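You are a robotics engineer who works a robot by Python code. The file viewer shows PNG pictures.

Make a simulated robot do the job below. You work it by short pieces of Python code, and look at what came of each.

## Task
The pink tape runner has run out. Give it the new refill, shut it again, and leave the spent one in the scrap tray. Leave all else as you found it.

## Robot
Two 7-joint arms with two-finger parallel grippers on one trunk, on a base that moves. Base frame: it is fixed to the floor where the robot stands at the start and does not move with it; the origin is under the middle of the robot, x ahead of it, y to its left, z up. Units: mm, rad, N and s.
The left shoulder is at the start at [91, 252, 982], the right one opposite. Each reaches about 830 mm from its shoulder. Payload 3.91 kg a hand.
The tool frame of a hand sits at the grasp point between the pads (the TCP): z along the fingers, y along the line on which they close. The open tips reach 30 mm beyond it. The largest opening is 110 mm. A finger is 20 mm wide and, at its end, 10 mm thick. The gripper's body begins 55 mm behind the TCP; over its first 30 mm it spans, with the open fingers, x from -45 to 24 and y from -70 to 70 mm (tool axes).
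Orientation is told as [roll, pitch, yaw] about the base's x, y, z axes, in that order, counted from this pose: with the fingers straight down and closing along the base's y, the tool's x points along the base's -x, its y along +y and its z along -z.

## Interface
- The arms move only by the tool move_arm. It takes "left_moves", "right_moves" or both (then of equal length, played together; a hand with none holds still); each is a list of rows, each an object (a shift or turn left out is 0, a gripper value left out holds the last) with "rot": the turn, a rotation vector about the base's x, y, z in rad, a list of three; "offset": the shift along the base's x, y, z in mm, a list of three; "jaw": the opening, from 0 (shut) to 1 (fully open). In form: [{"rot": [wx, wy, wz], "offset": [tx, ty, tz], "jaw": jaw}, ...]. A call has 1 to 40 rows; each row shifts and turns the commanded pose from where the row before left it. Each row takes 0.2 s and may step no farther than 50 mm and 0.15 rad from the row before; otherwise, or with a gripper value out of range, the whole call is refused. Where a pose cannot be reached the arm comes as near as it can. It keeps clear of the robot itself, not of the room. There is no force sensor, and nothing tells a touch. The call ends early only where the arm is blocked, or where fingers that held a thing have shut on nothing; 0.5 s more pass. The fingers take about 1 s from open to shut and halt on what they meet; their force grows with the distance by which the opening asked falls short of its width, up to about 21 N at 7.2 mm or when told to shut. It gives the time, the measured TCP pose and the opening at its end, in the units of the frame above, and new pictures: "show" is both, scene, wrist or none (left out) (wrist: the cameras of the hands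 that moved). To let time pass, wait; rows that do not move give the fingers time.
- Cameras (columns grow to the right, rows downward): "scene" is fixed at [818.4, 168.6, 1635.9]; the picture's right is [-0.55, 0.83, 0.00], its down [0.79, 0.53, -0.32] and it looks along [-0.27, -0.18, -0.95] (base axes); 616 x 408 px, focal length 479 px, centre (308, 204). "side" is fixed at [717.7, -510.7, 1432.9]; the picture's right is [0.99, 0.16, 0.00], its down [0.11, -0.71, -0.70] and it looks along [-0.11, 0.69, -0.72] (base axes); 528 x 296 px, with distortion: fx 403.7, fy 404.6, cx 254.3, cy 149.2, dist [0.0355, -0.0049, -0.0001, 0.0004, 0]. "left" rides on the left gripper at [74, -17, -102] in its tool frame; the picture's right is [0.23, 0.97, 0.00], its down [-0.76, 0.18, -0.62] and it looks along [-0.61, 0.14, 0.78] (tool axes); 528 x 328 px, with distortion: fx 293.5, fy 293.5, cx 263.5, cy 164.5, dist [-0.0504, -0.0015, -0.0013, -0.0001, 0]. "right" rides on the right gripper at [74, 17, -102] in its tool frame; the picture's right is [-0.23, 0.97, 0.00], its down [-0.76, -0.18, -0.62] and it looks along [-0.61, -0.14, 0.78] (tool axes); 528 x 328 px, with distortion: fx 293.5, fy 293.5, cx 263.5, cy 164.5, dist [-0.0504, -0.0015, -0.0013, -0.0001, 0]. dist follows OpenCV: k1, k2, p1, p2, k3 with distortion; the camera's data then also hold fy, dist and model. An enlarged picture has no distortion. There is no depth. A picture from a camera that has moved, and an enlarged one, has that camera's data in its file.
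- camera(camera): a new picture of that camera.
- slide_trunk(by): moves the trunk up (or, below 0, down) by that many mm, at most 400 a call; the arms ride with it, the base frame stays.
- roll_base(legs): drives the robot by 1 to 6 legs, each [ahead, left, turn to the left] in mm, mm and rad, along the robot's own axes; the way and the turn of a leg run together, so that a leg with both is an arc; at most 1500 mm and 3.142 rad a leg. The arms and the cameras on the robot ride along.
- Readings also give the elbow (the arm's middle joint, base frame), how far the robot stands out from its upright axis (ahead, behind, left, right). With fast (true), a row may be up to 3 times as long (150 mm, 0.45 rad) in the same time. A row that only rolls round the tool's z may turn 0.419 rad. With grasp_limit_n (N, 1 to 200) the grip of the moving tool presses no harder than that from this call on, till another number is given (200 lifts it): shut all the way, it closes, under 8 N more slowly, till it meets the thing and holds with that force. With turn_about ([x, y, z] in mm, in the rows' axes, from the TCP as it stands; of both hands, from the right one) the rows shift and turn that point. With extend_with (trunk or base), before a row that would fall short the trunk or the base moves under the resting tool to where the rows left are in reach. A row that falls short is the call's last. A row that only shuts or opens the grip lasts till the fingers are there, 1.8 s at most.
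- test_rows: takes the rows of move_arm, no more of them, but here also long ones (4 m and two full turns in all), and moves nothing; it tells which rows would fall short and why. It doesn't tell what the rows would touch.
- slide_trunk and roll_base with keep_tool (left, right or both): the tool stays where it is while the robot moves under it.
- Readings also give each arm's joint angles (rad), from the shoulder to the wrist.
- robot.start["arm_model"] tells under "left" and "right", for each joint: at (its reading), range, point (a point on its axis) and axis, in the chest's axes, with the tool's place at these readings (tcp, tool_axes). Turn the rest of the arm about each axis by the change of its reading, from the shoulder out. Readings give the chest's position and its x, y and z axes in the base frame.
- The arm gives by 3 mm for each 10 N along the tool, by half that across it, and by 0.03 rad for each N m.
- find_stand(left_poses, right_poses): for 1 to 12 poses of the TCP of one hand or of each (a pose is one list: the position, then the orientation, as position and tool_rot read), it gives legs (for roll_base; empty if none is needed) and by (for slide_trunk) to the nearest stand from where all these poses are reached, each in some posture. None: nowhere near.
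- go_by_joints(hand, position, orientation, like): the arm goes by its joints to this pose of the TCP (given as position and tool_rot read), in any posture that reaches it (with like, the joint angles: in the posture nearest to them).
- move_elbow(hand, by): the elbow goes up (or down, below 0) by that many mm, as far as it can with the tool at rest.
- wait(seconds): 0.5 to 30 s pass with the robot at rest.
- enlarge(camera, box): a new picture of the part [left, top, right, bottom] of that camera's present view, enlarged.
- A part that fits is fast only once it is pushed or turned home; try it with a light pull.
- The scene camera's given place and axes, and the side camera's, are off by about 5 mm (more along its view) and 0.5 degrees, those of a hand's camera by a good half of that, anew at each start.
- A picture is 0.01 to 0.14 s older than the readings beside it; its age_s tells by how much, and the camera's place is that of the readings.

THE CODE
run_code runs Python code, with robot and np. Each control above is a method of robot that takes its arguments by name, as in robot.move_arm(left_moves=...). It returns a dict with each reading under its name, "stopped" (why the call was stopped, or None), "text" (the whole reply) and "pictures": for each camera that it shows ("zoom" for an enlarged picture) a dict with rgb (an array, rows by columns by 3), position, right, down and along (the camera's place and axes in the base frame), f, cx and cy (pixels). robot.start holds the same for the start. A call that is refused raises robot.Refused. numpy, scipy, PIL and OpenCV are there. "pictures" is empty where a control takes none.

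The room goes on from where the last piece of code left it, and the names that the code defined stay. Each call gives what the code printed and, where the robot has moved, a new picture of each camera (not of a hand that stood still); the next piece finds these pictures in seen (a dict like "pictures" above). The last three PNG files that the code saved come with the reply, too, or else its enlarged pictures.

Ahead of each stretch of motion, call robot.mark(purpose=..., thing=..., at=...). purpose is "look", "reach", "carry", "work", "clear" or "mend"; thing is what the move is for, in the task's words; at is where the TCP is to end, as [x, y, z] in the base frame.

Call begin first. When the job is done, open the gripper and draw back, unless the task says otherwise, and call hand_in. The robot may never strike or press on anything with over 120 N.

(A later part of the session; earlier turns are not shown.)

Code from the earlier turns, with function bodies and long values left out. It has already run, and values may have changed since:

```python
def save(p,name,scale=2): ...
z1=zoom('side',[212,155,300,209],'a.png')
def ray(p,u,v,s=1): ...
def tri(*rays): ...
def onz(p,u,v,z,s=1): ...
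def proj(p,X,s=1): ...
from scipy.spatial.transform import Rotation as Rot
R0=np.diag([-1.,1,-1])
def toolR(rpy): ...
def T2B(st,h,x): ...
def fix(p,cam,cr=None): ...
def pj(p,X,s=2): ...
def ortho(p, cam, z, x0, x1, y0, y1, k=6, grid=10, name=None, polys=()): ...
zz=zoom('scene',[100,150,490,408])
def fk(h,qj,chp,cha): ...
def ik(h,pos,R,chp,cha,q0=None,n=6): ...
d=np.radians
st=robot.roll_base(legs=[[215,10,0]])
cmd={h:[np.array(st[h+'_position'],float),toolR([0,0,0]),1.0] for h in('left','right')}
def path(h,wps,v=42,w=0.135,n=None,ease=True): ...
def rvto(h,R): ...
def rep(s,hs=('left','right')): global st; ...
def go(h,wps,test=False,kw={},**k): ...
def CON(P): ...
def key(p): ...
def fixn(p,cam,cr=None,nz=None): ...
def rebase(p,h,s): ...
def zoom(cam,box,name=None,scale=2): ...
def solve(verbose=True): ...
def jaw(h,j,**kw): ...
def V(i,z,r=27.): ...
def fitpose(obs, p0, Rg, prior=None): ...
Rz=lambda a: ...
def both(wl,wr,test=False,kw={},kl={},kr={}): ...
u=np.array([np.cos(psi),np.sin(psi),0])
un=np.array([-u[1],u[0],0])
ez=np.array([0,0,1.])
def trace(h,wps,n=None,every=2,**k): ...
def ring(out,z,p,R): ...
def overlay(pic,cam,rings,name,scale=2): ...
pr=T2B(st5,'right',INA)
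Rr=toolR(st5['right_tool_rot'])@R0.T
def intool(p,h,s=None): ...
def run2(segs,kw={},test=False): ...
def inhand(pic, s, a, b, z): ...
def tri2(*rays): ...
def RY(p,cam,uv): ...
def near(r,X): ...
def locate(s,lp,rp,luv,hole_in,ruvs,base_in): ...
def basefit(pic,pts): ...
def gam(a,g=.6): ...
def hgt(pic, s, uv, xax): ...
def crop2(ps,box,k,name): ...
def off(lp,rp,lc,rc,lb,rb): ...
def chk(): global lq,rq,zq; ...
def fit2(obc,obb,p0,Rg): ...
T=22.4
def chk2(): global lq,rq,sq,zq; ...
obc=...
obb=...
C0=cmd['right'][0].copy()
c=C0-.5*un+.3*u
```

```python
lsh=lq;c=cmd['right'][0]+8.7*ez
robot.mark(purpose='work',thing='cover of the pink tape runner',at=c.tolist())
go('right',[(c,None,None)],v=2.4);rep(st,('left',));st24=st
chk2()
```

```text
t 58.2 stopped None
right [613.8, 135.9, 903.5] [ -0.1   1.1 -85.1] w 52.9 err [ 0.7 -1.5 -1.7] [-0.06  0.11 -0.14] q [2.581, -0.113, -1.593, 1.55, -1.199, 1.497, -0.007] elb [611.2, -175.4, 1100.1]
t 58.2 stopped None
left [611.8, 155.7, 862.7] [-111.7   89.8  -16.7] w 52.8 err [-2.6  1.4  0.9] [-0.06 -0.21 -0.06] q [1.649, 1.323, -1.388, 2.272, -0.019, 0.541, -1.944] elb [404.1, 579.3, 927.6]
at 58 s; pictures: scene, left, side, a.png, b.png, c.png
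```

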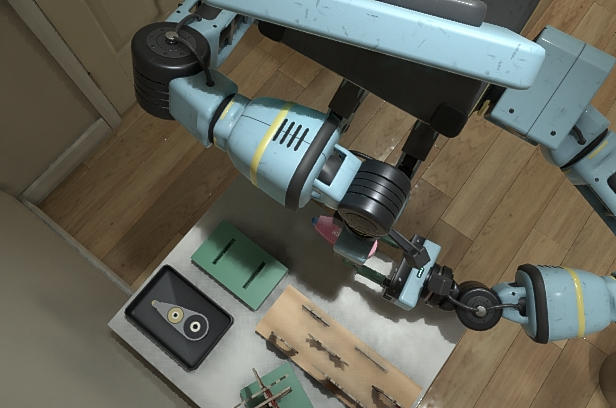

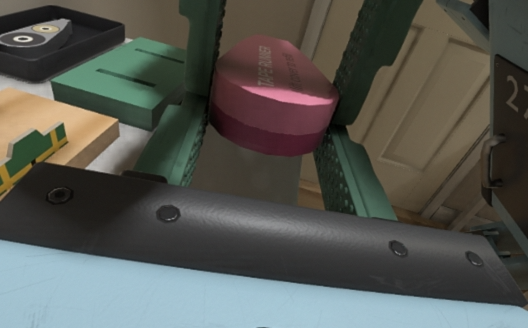

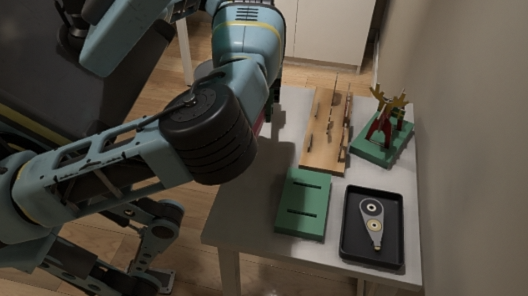

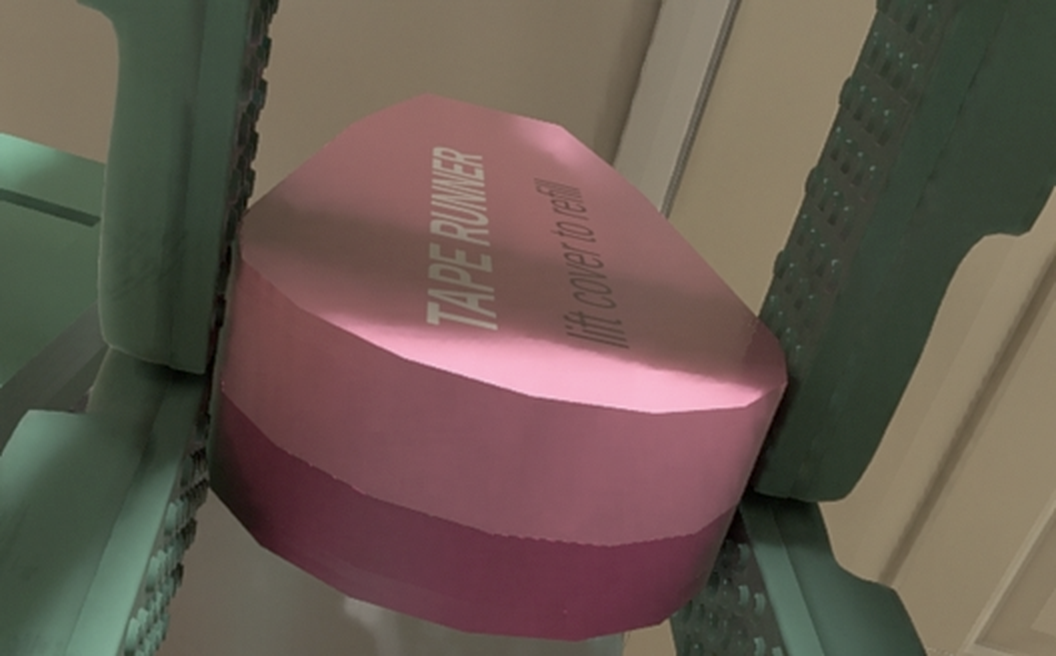

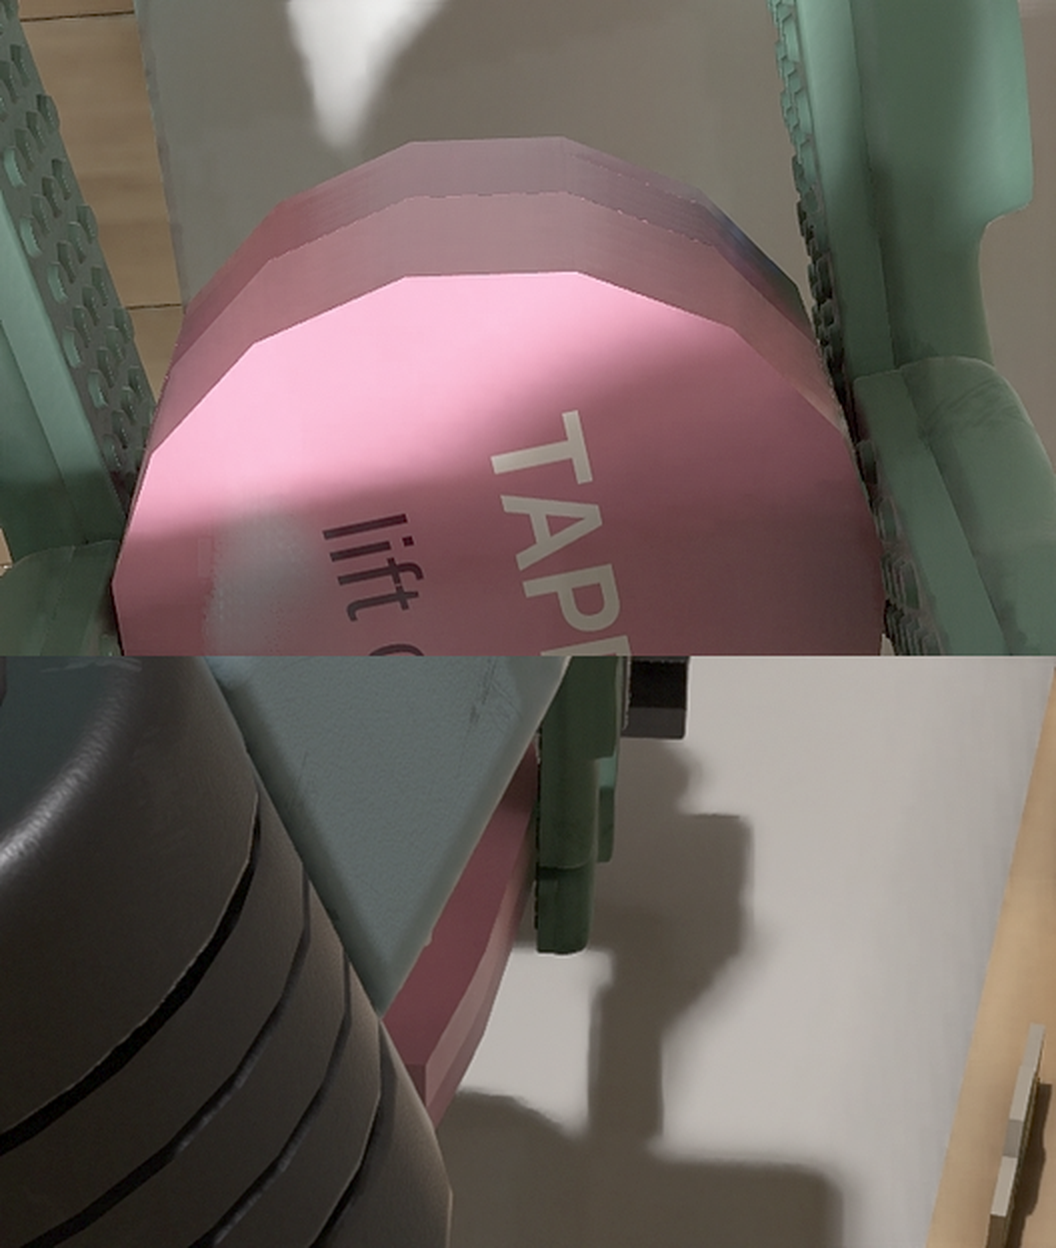

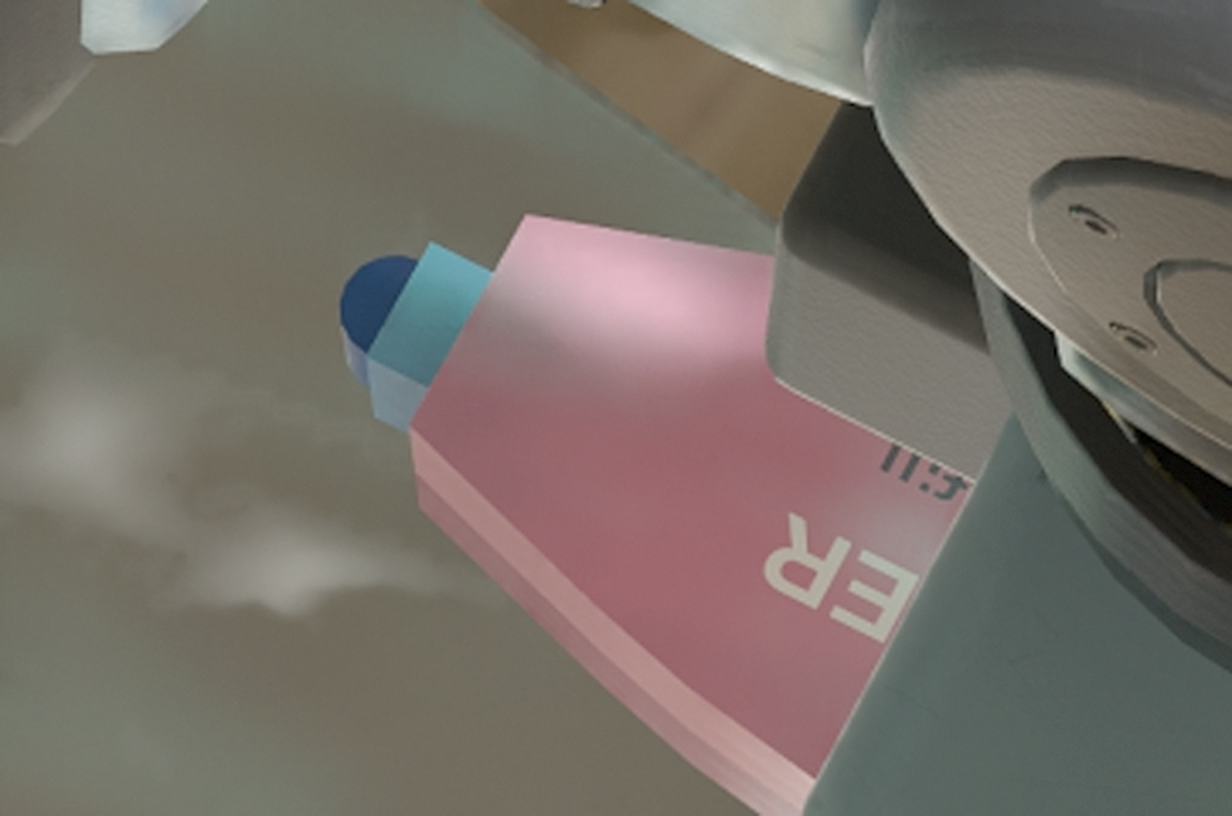

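```python
ob=[('left',lq,426,94,[77.9,10.05,T]),('left',lq,561,125,[77.9,-10.05,T]),('left',lq,657,414,V(3,T)),('left',lq,533,398,V(4,T)),('left',lq,403,359,V(5,T)),('left',lq,748,407,V(2,T)),('left',lq,786,380,V(1,T)),('left',lq,578,640,V(3,0)),('left',lq,662,624,V(2,0)),
('right',rq,404,277,V(4,T)),('right',rq,579,271,V(5,T)),('right',rq,733,326,V(6,T)),('right',rq,254,344,V(3,T)),('right',rq,413,142,V(4,0)),('right',rq,564,136,V(5,0)),('right',rq,112,584,V(1,T)),('right',rq,151,455,V(2,T)),
('scene',zq,526,213,[77.9,-10.05,T]),('scene',zq,411,427,[77.9,10.05,T]),('side',sq,425,410,[77.9,10.05,T])]
pc,Rc,_,_,sh=fit2(ob,ob,pr,Rr)
Rt=toolR(st['right_tool_rot']);INR=intool(pc+sh[:3],'right');INRR=Rt.T@Rc;print(INR,Rot.from_matrix(R0@INRR).as_euler('xyz',degrees=True))
robot.mark(purpose='clear',thing='lower half of the pink tape runner',at=(cmd['left'][0]-110*u).tolist())
s=robot.move_arm(right_moves=[{'offset':[0,0,-2.6]},{'offset':[0,0,0]}],left_moves=[{'offset':[0,0,0]},{'jaw':.7}])
cmd['right'][0]=cmd['right'][0]-2.6*ez;cmd['left'][2]=.7;rep(s)
chk2()
```

```text
cover [612.91 138.87 864.26] [ -0.26   3.45 -85.54]
base [612.91 138.87 864.26] [ -0.26   3.45 -85.54] rms 0.09 [ 0.5  0.3 -0.9  0.2  1.6 -0.1 -0.1  0.5  0.6]
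cover rim rel. base at -27 [-0. -0. -0.]
cover rim rel. base at 0 [-0. -0. -0.]
cover rim rel. base at 40 [-0. -0. -0.]
cover rim rel. base at 78 [-0. -0. -0.]
[ 2.49144647e+00 -1.95032377e-03  4.02095971e+01] [-0.13788324  2.30209234 -0.39623208]
t 58.9 stopped None
left [613.8, 155.9, 860.3] [-112.    89.8  -17. ] w 77.0 err [-0.6  1.6 -1.5] [-0.06 -0.21 -0.06] q [1.648, 1.321, -1.388, 2.271, -0.017, 0.541, -1.946] elb [402.4, 575.2, 929.0]
right [612.8, 135.4, 901.9] [ -0.2   1.3 -85.1] w 52.9 err [-0.3 -2.  -0.7] [ 0.05  0.18 -0.14] q [2.576, -0.112, -1.595, 1.555, -1.201, 1.494, -0.005] elb [610.0, -175.7, 1098.8]
at 59 s; pictures: scene, left, side, a.png, b.png, c.png
```

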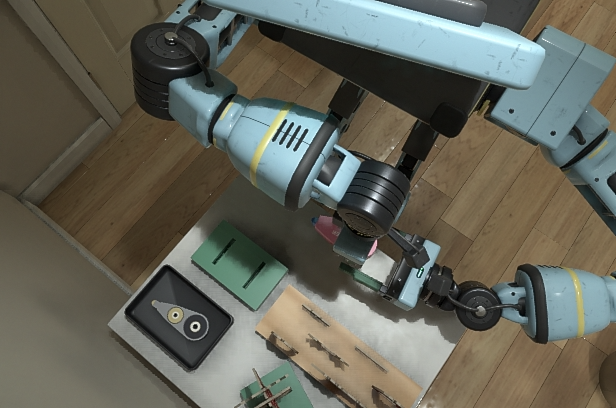

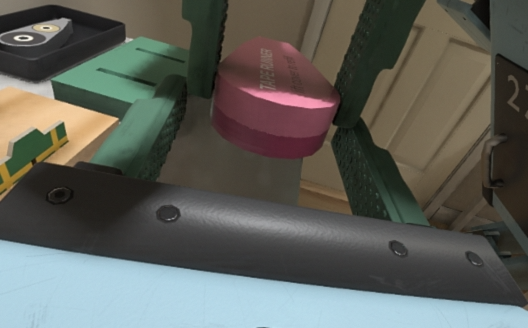

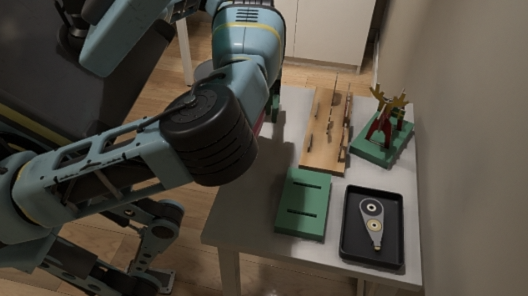

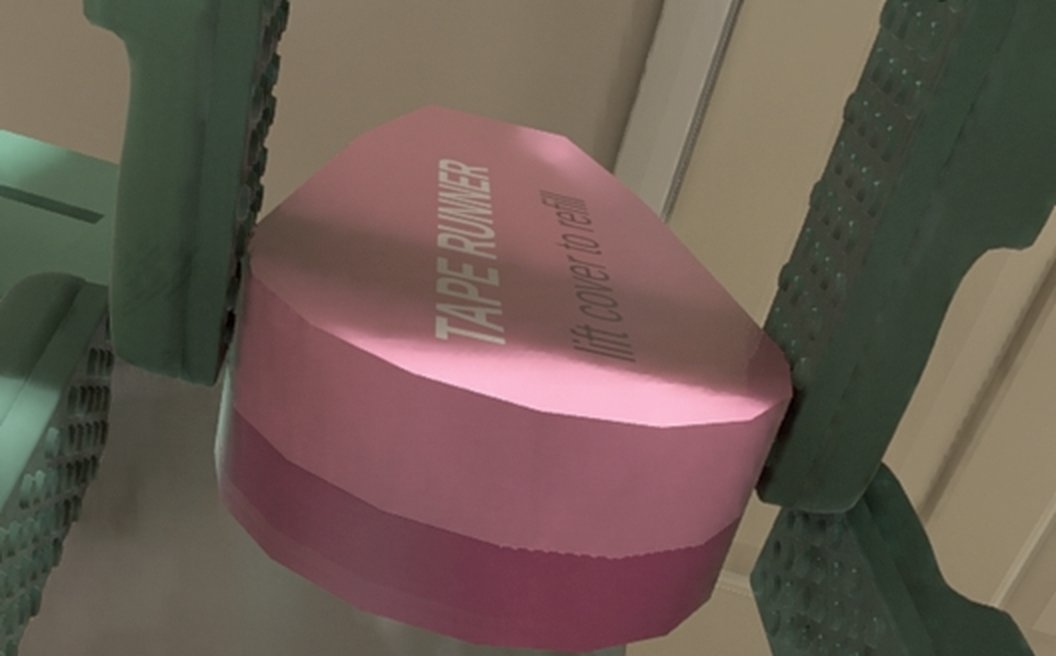

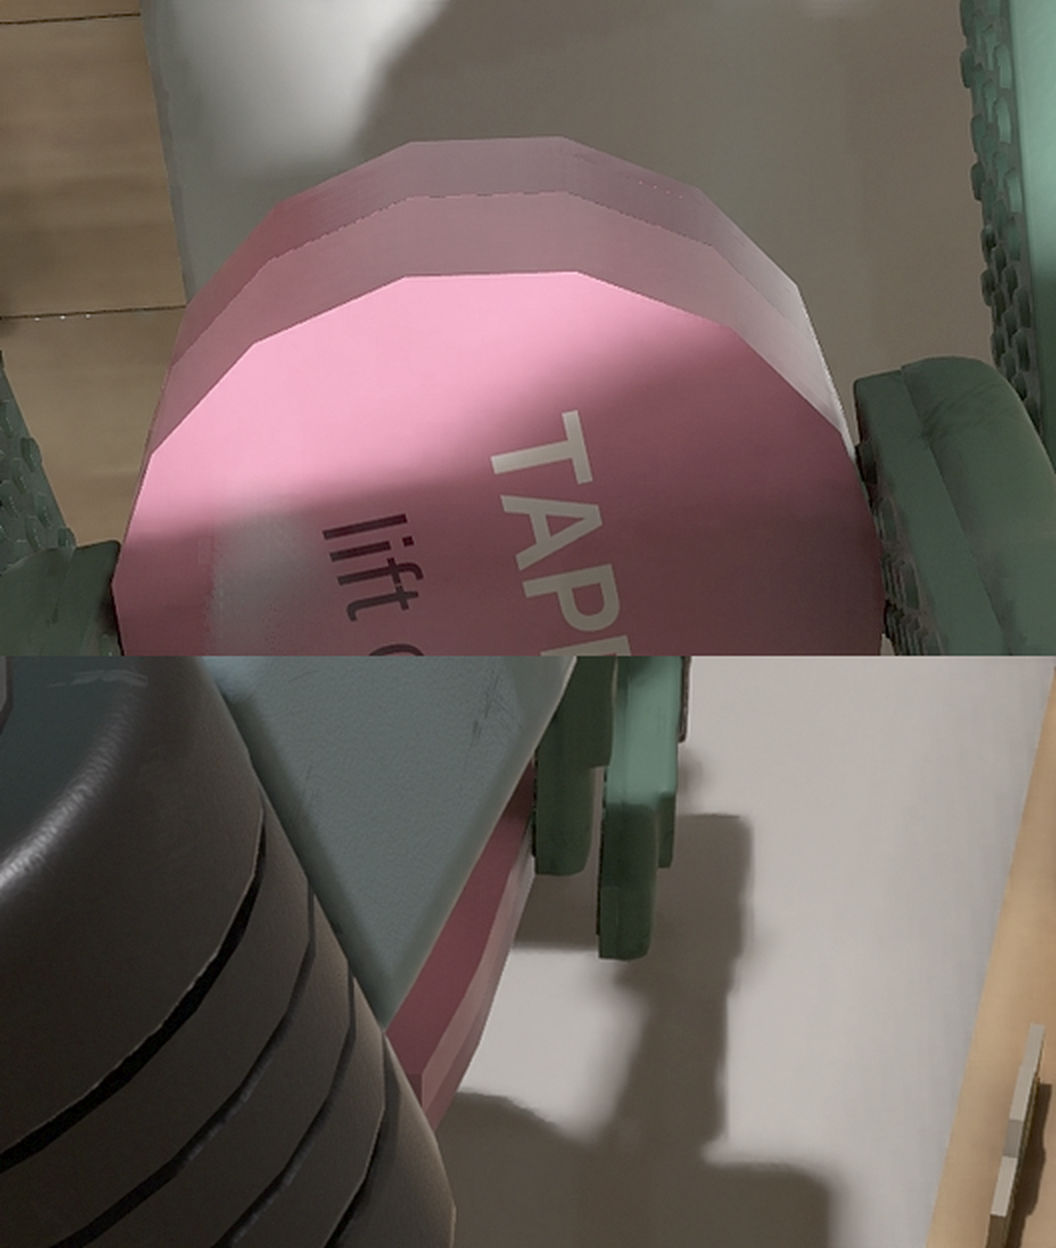

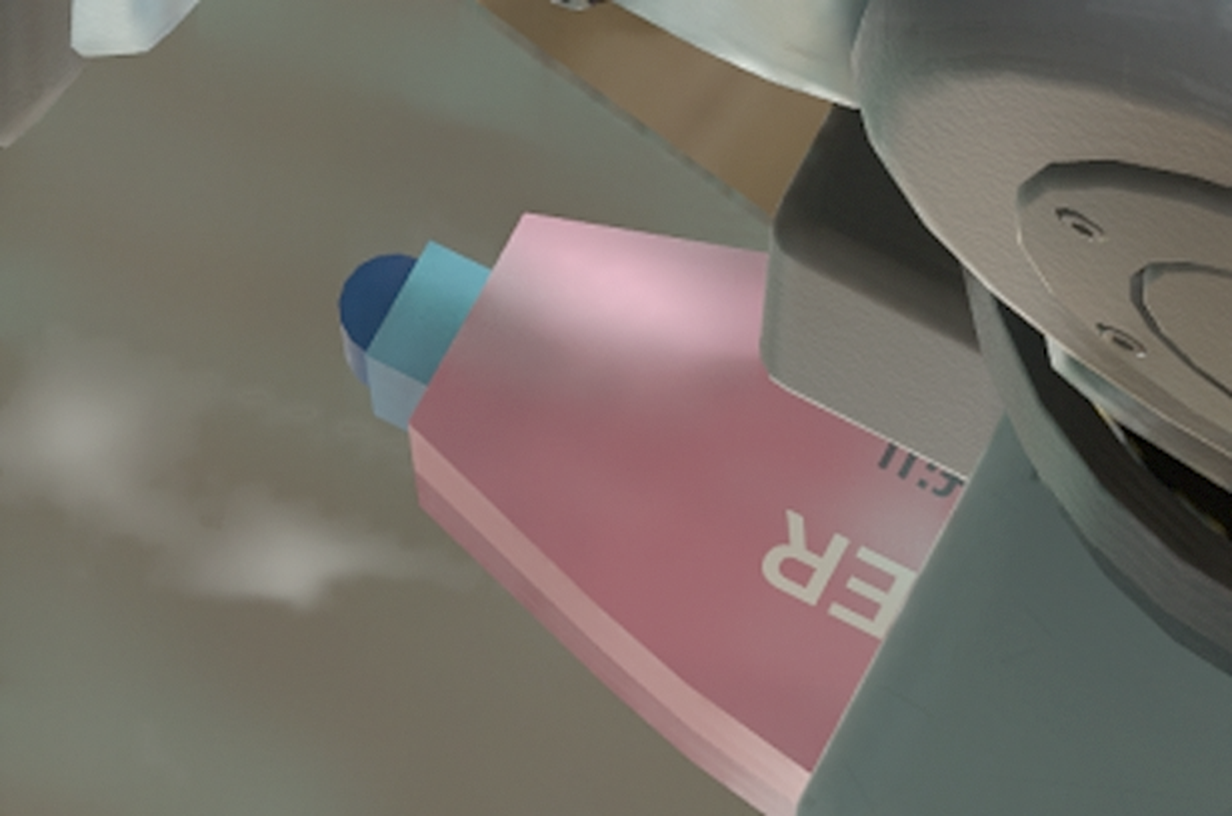

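```python
Rnow=toolR(st['right_tool_rot'])@INRR
Rgoal=Rz(d(-98.9));rv=Rot.from_matrix(Rgoal@Rnow.T).as_rotvec();print(np.degrees(rv))
PF=np.array([632.2,41.0,820.0])
c=cmd['right'][0]
WR=[(c+35*u,rv*.1,None),(np.array([628,52,880]),rv*.85,None),(PF+25*ez,rv,None),(PF+7*ez,None,None)]
WL=[(cmd['left'][0]-60*u,None,None),(cmd['left'][0]-150*u+np.array([-20,0,55]),None,None)]
segs=[(WL,WR,dict(v=22)),(None,[(PF,None,None)],dict(v=3.6,ease=False))]
run2(segs,test=True)
robot.mark(purpose='carry',thing='pink tape runner',at=PF.tolist())
run2(segs)
rq=zoom('right',[130,0,410,210],'a.png');zoom('scene',[255,195,345,265],'b.png');zoom('left',[190,0,350,110],'c.png');
```

```text
[ -3.57914662  -0.18074348 -13.36044241]
11 every row is in reach
t 61.4 stopped None
left [580.7, 303.9, 914.8] [-112.    89.8  -17. ] w 77.0 err [-0.7  0.2 -2. ] [-0.06 -0.21 -0.06] q [1.62, 1.745, -1.274, 2.166, 0.091, 1.058, -1.913] elb [285.7, 591.8, 1006.2]
right [632.6, 41.3, 820.6] [  0.3  -2.3 -98.4] w 52.9 err [0.4 0.3 0.6] [ 0.06 -0.07 -0.06] q [2.512, 0.119, -1.78, 1.826, -1.316, 1.375, 0.222] elb [623.3, -253.1, 1074.1]
at 61 s; pictures: scene, right, left, side, a.png, b.png, c.png
```

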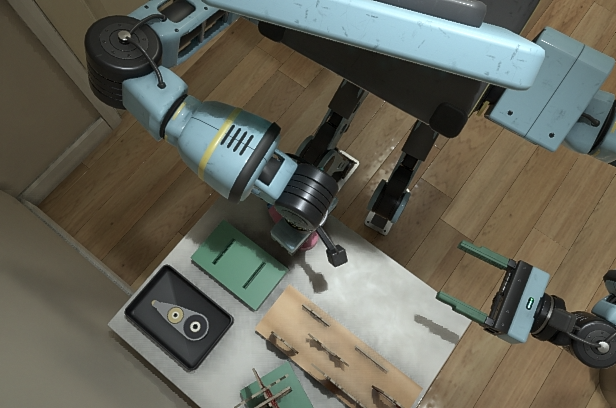

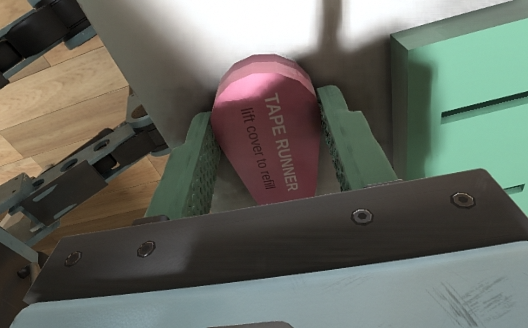

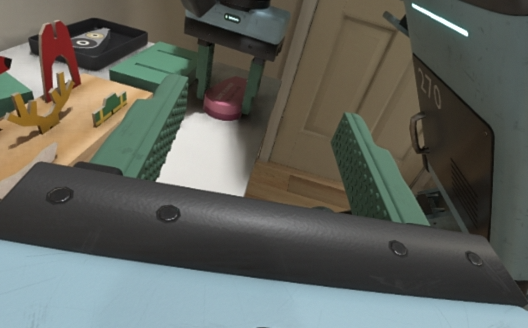

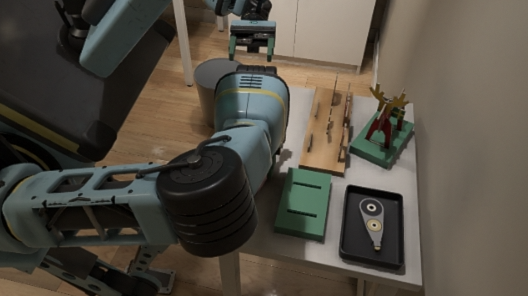

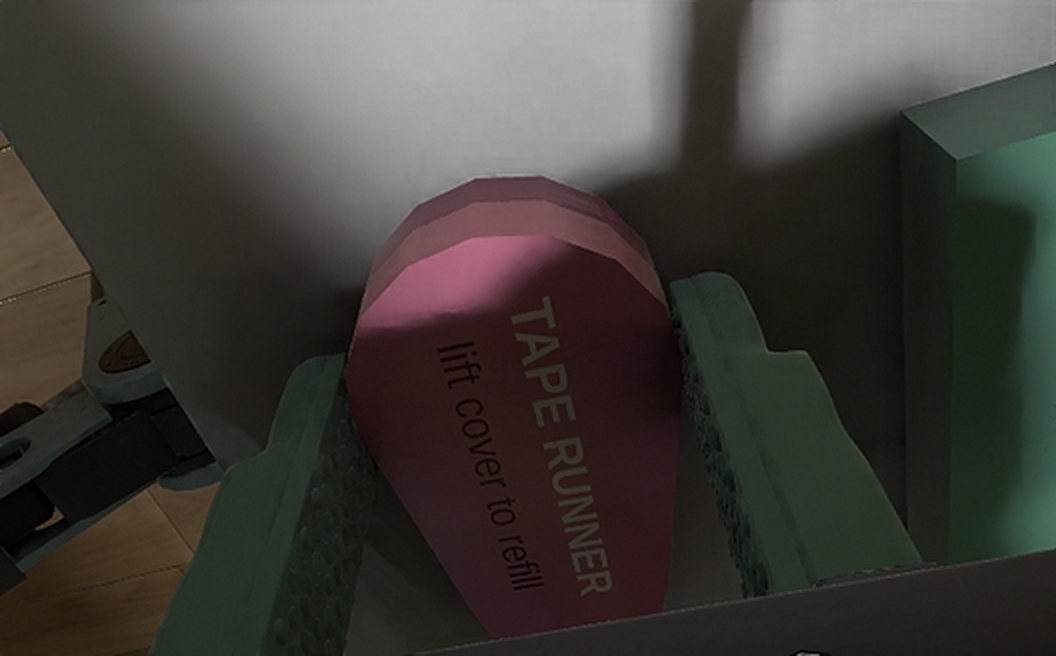

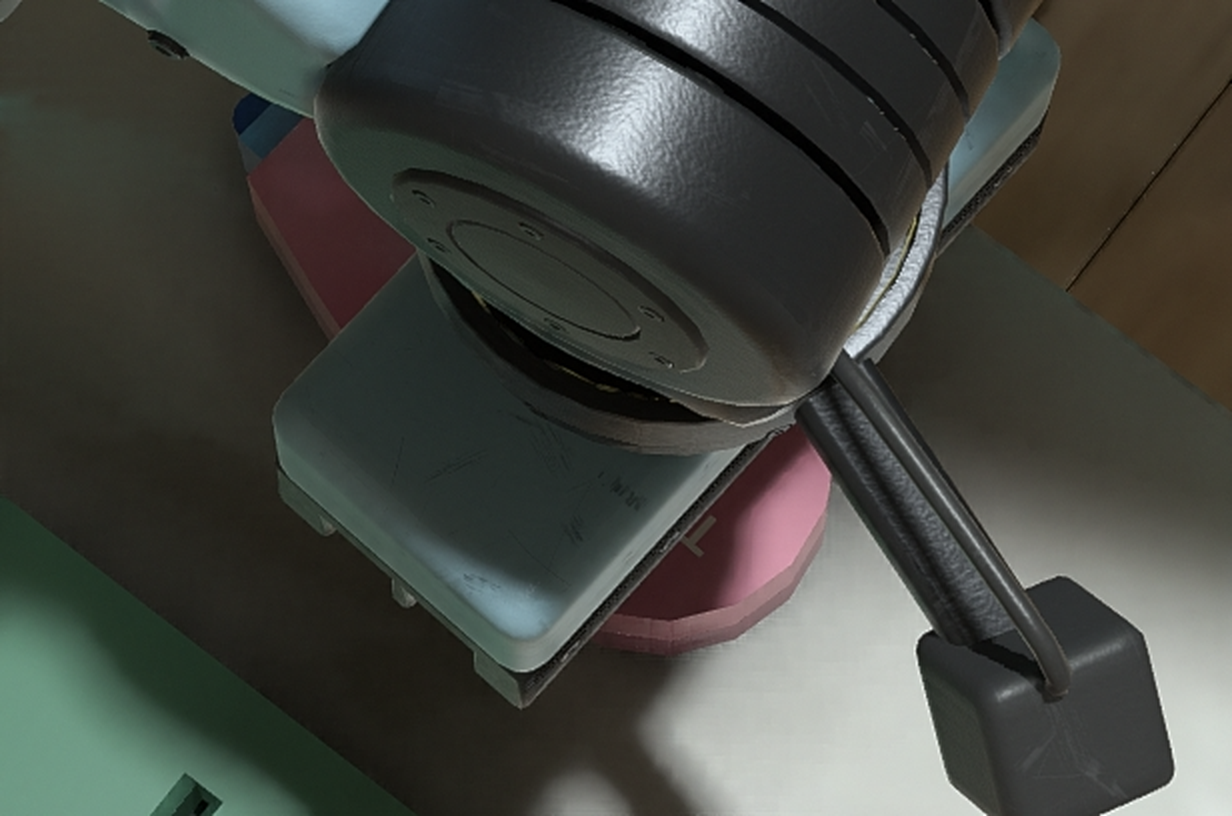

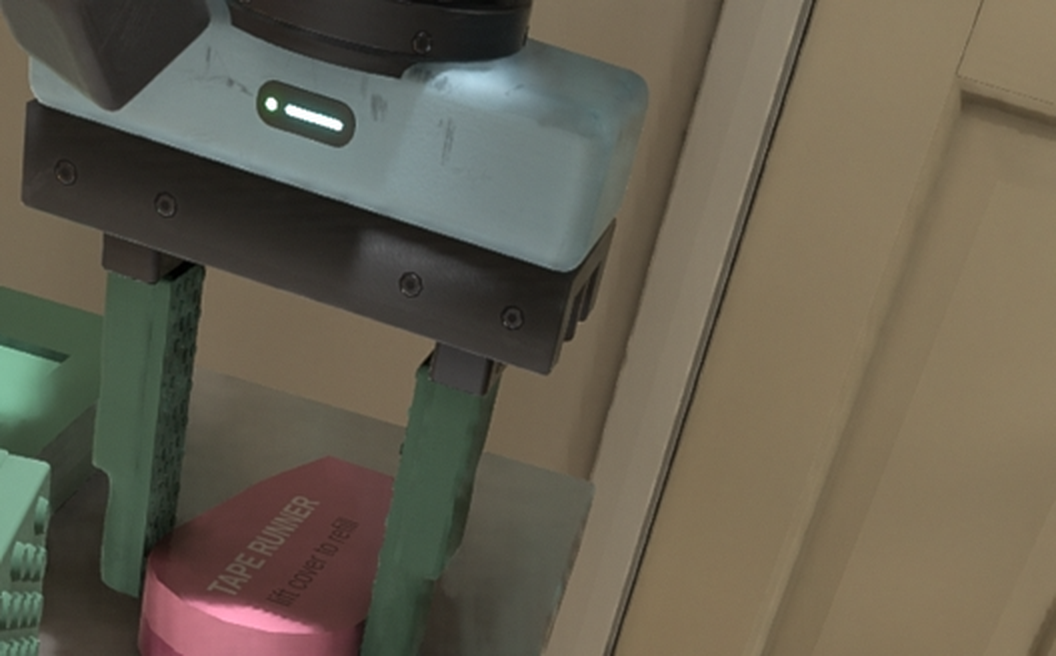

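```python
E=np.array([600,-70,960.])
robot.mark(purpose='clear',thing='pink tape runner',at=E.tolist())
jaw('right',.7)
go('right',[(PF+45*ez,None,None),(E,None,None)],v=32)
zoom('scene',[250,195,340,257],'a.png');zoom('left',[180,65,280,135],'b.png')
ze=zoom('scene',[100,150,490,408]);save({'rgb':np.concatenate([zz['rgb'],ze['rgb']],0)},'c.png',1.5)
```

```text
t 62.2 stopped None
right [632.5, 41.4, 820.4] [  0.2  -2.2 -98.5] w 77.3 err [0.3 0.4 0.4] [ 0.14  0.04 -0.18] q [2.512, 0.119, -1.78, 1.826, -1.316, 1.375, 0.22] elb [625.3, -251.4, 1073.5]
t 64.3 stopped None
right [599.9, -69.5, 962.1] [  0.4  -2.2 -98.5] w 77.3 err [-0.1  0.5  2.1] [ 0.17 -0.14 -0.12] q [2.683, 0.478, -1.515, 2.049, -1.073, 1.653, 0.169] elb [579.3, -366.7, 1121.1]
at 64 s; pictures: scene, right, side, a.png, b.png, c.png
```

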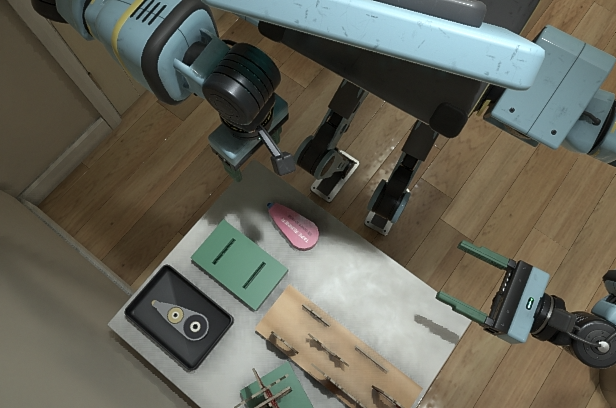

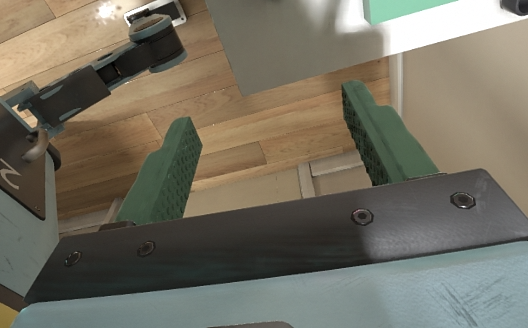

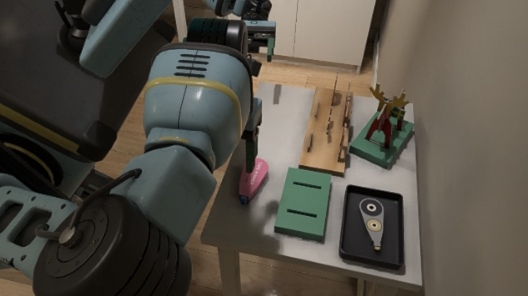

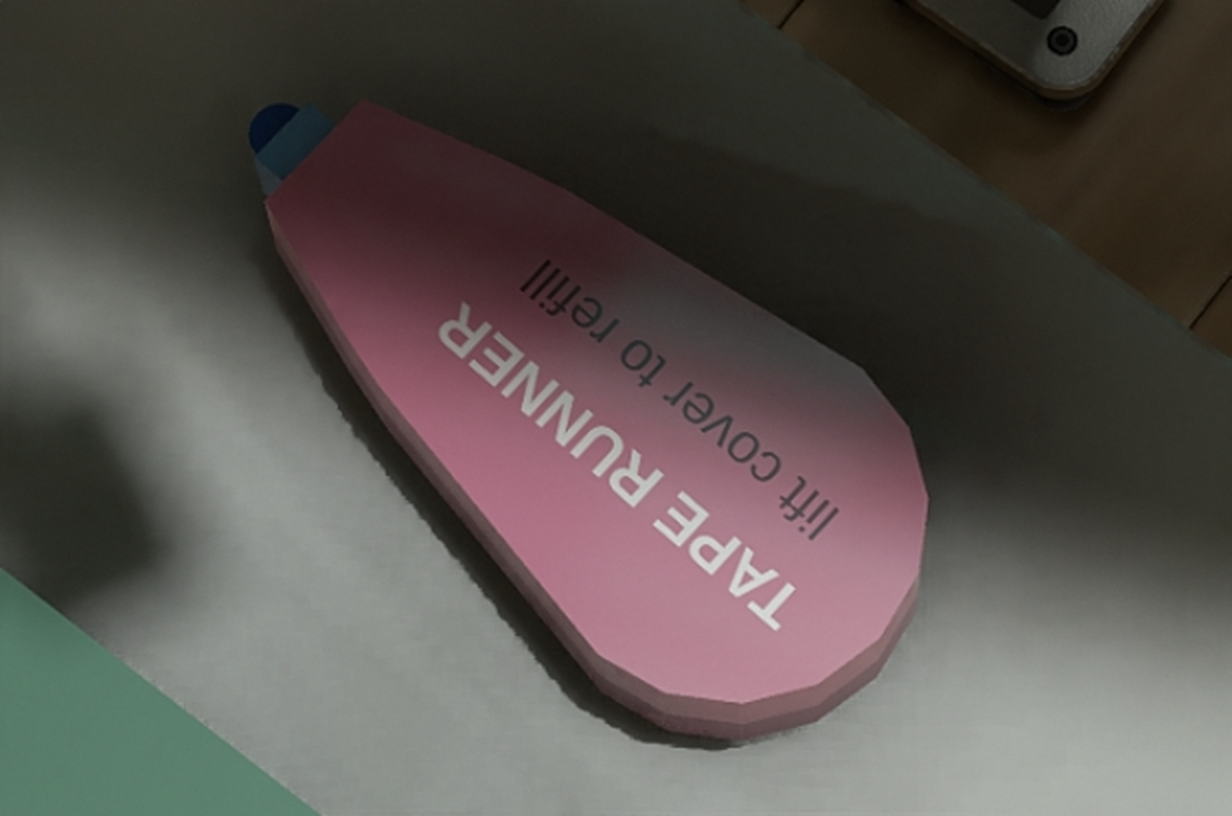

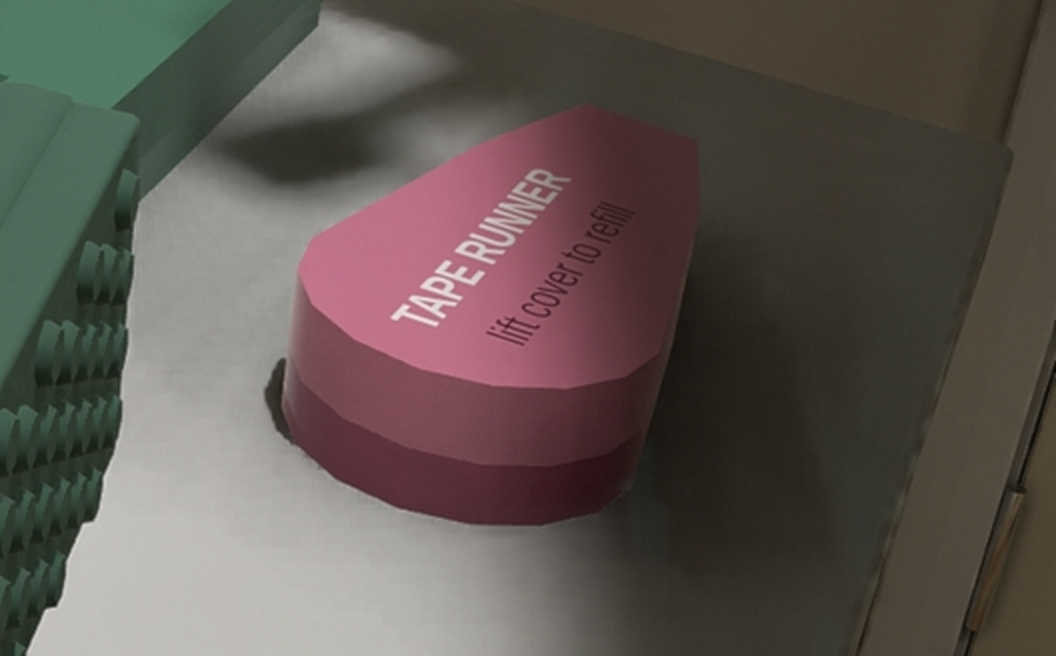

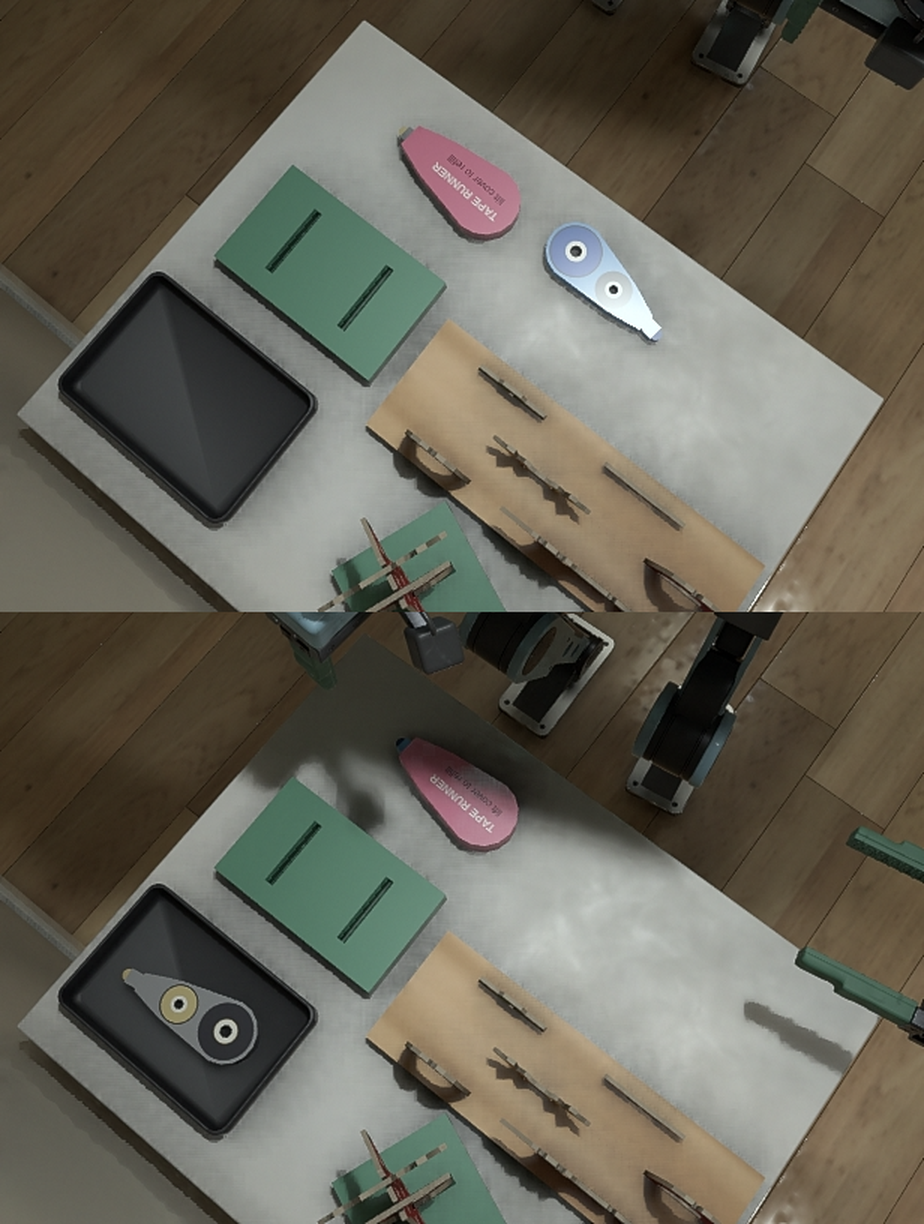

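```python
zf=zoom('side',[212,155,300,209]);save({'rgb':gam(np.concatenate([z1['rgb'],zf['rgb']],0),.75)},'a.png')
```

```text
at 64 s; pictures: a.png
```

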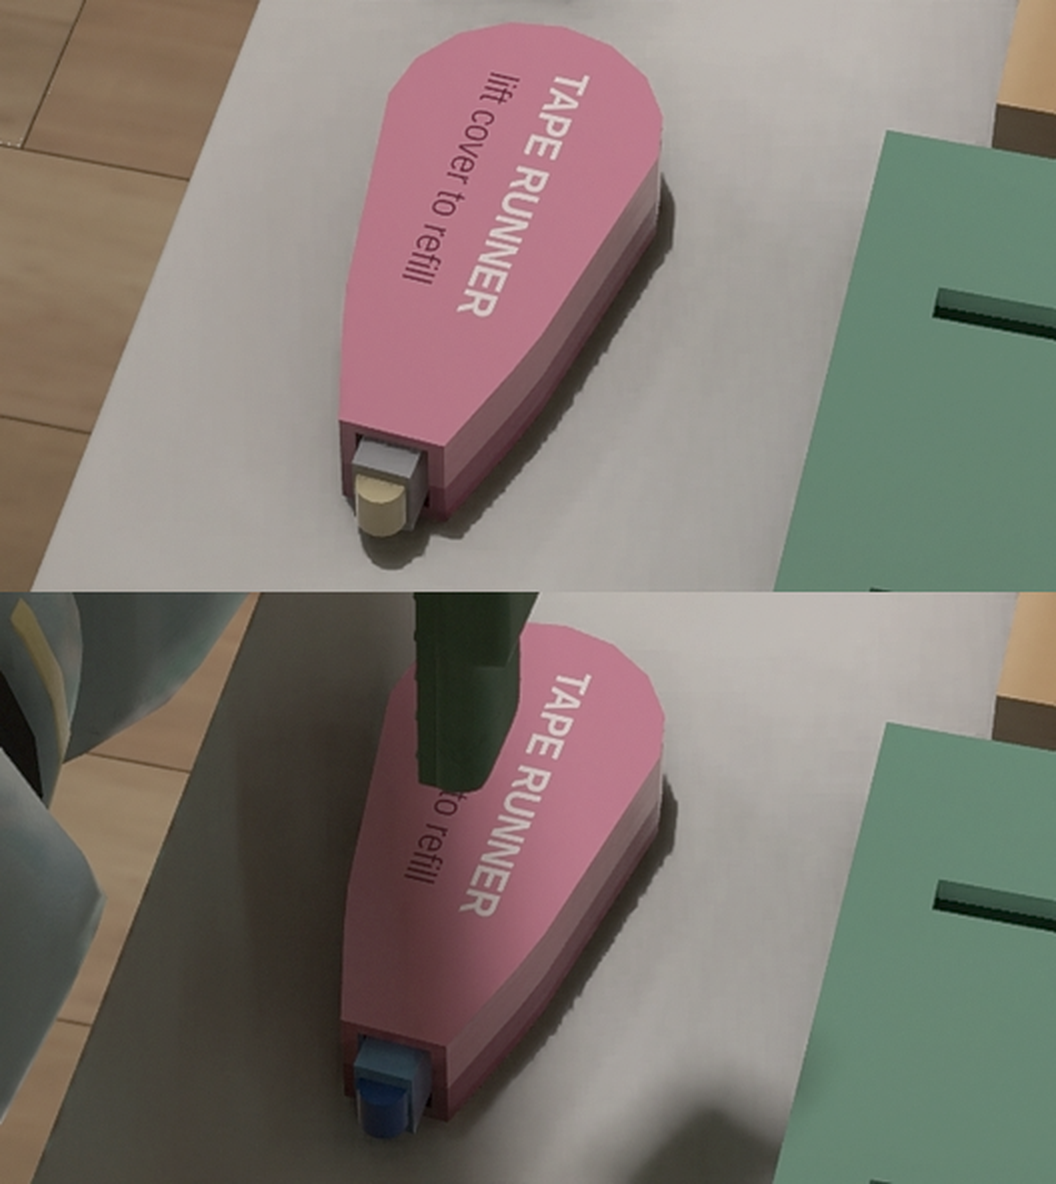

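Request:
hand_in()

```text
Handed in.
```

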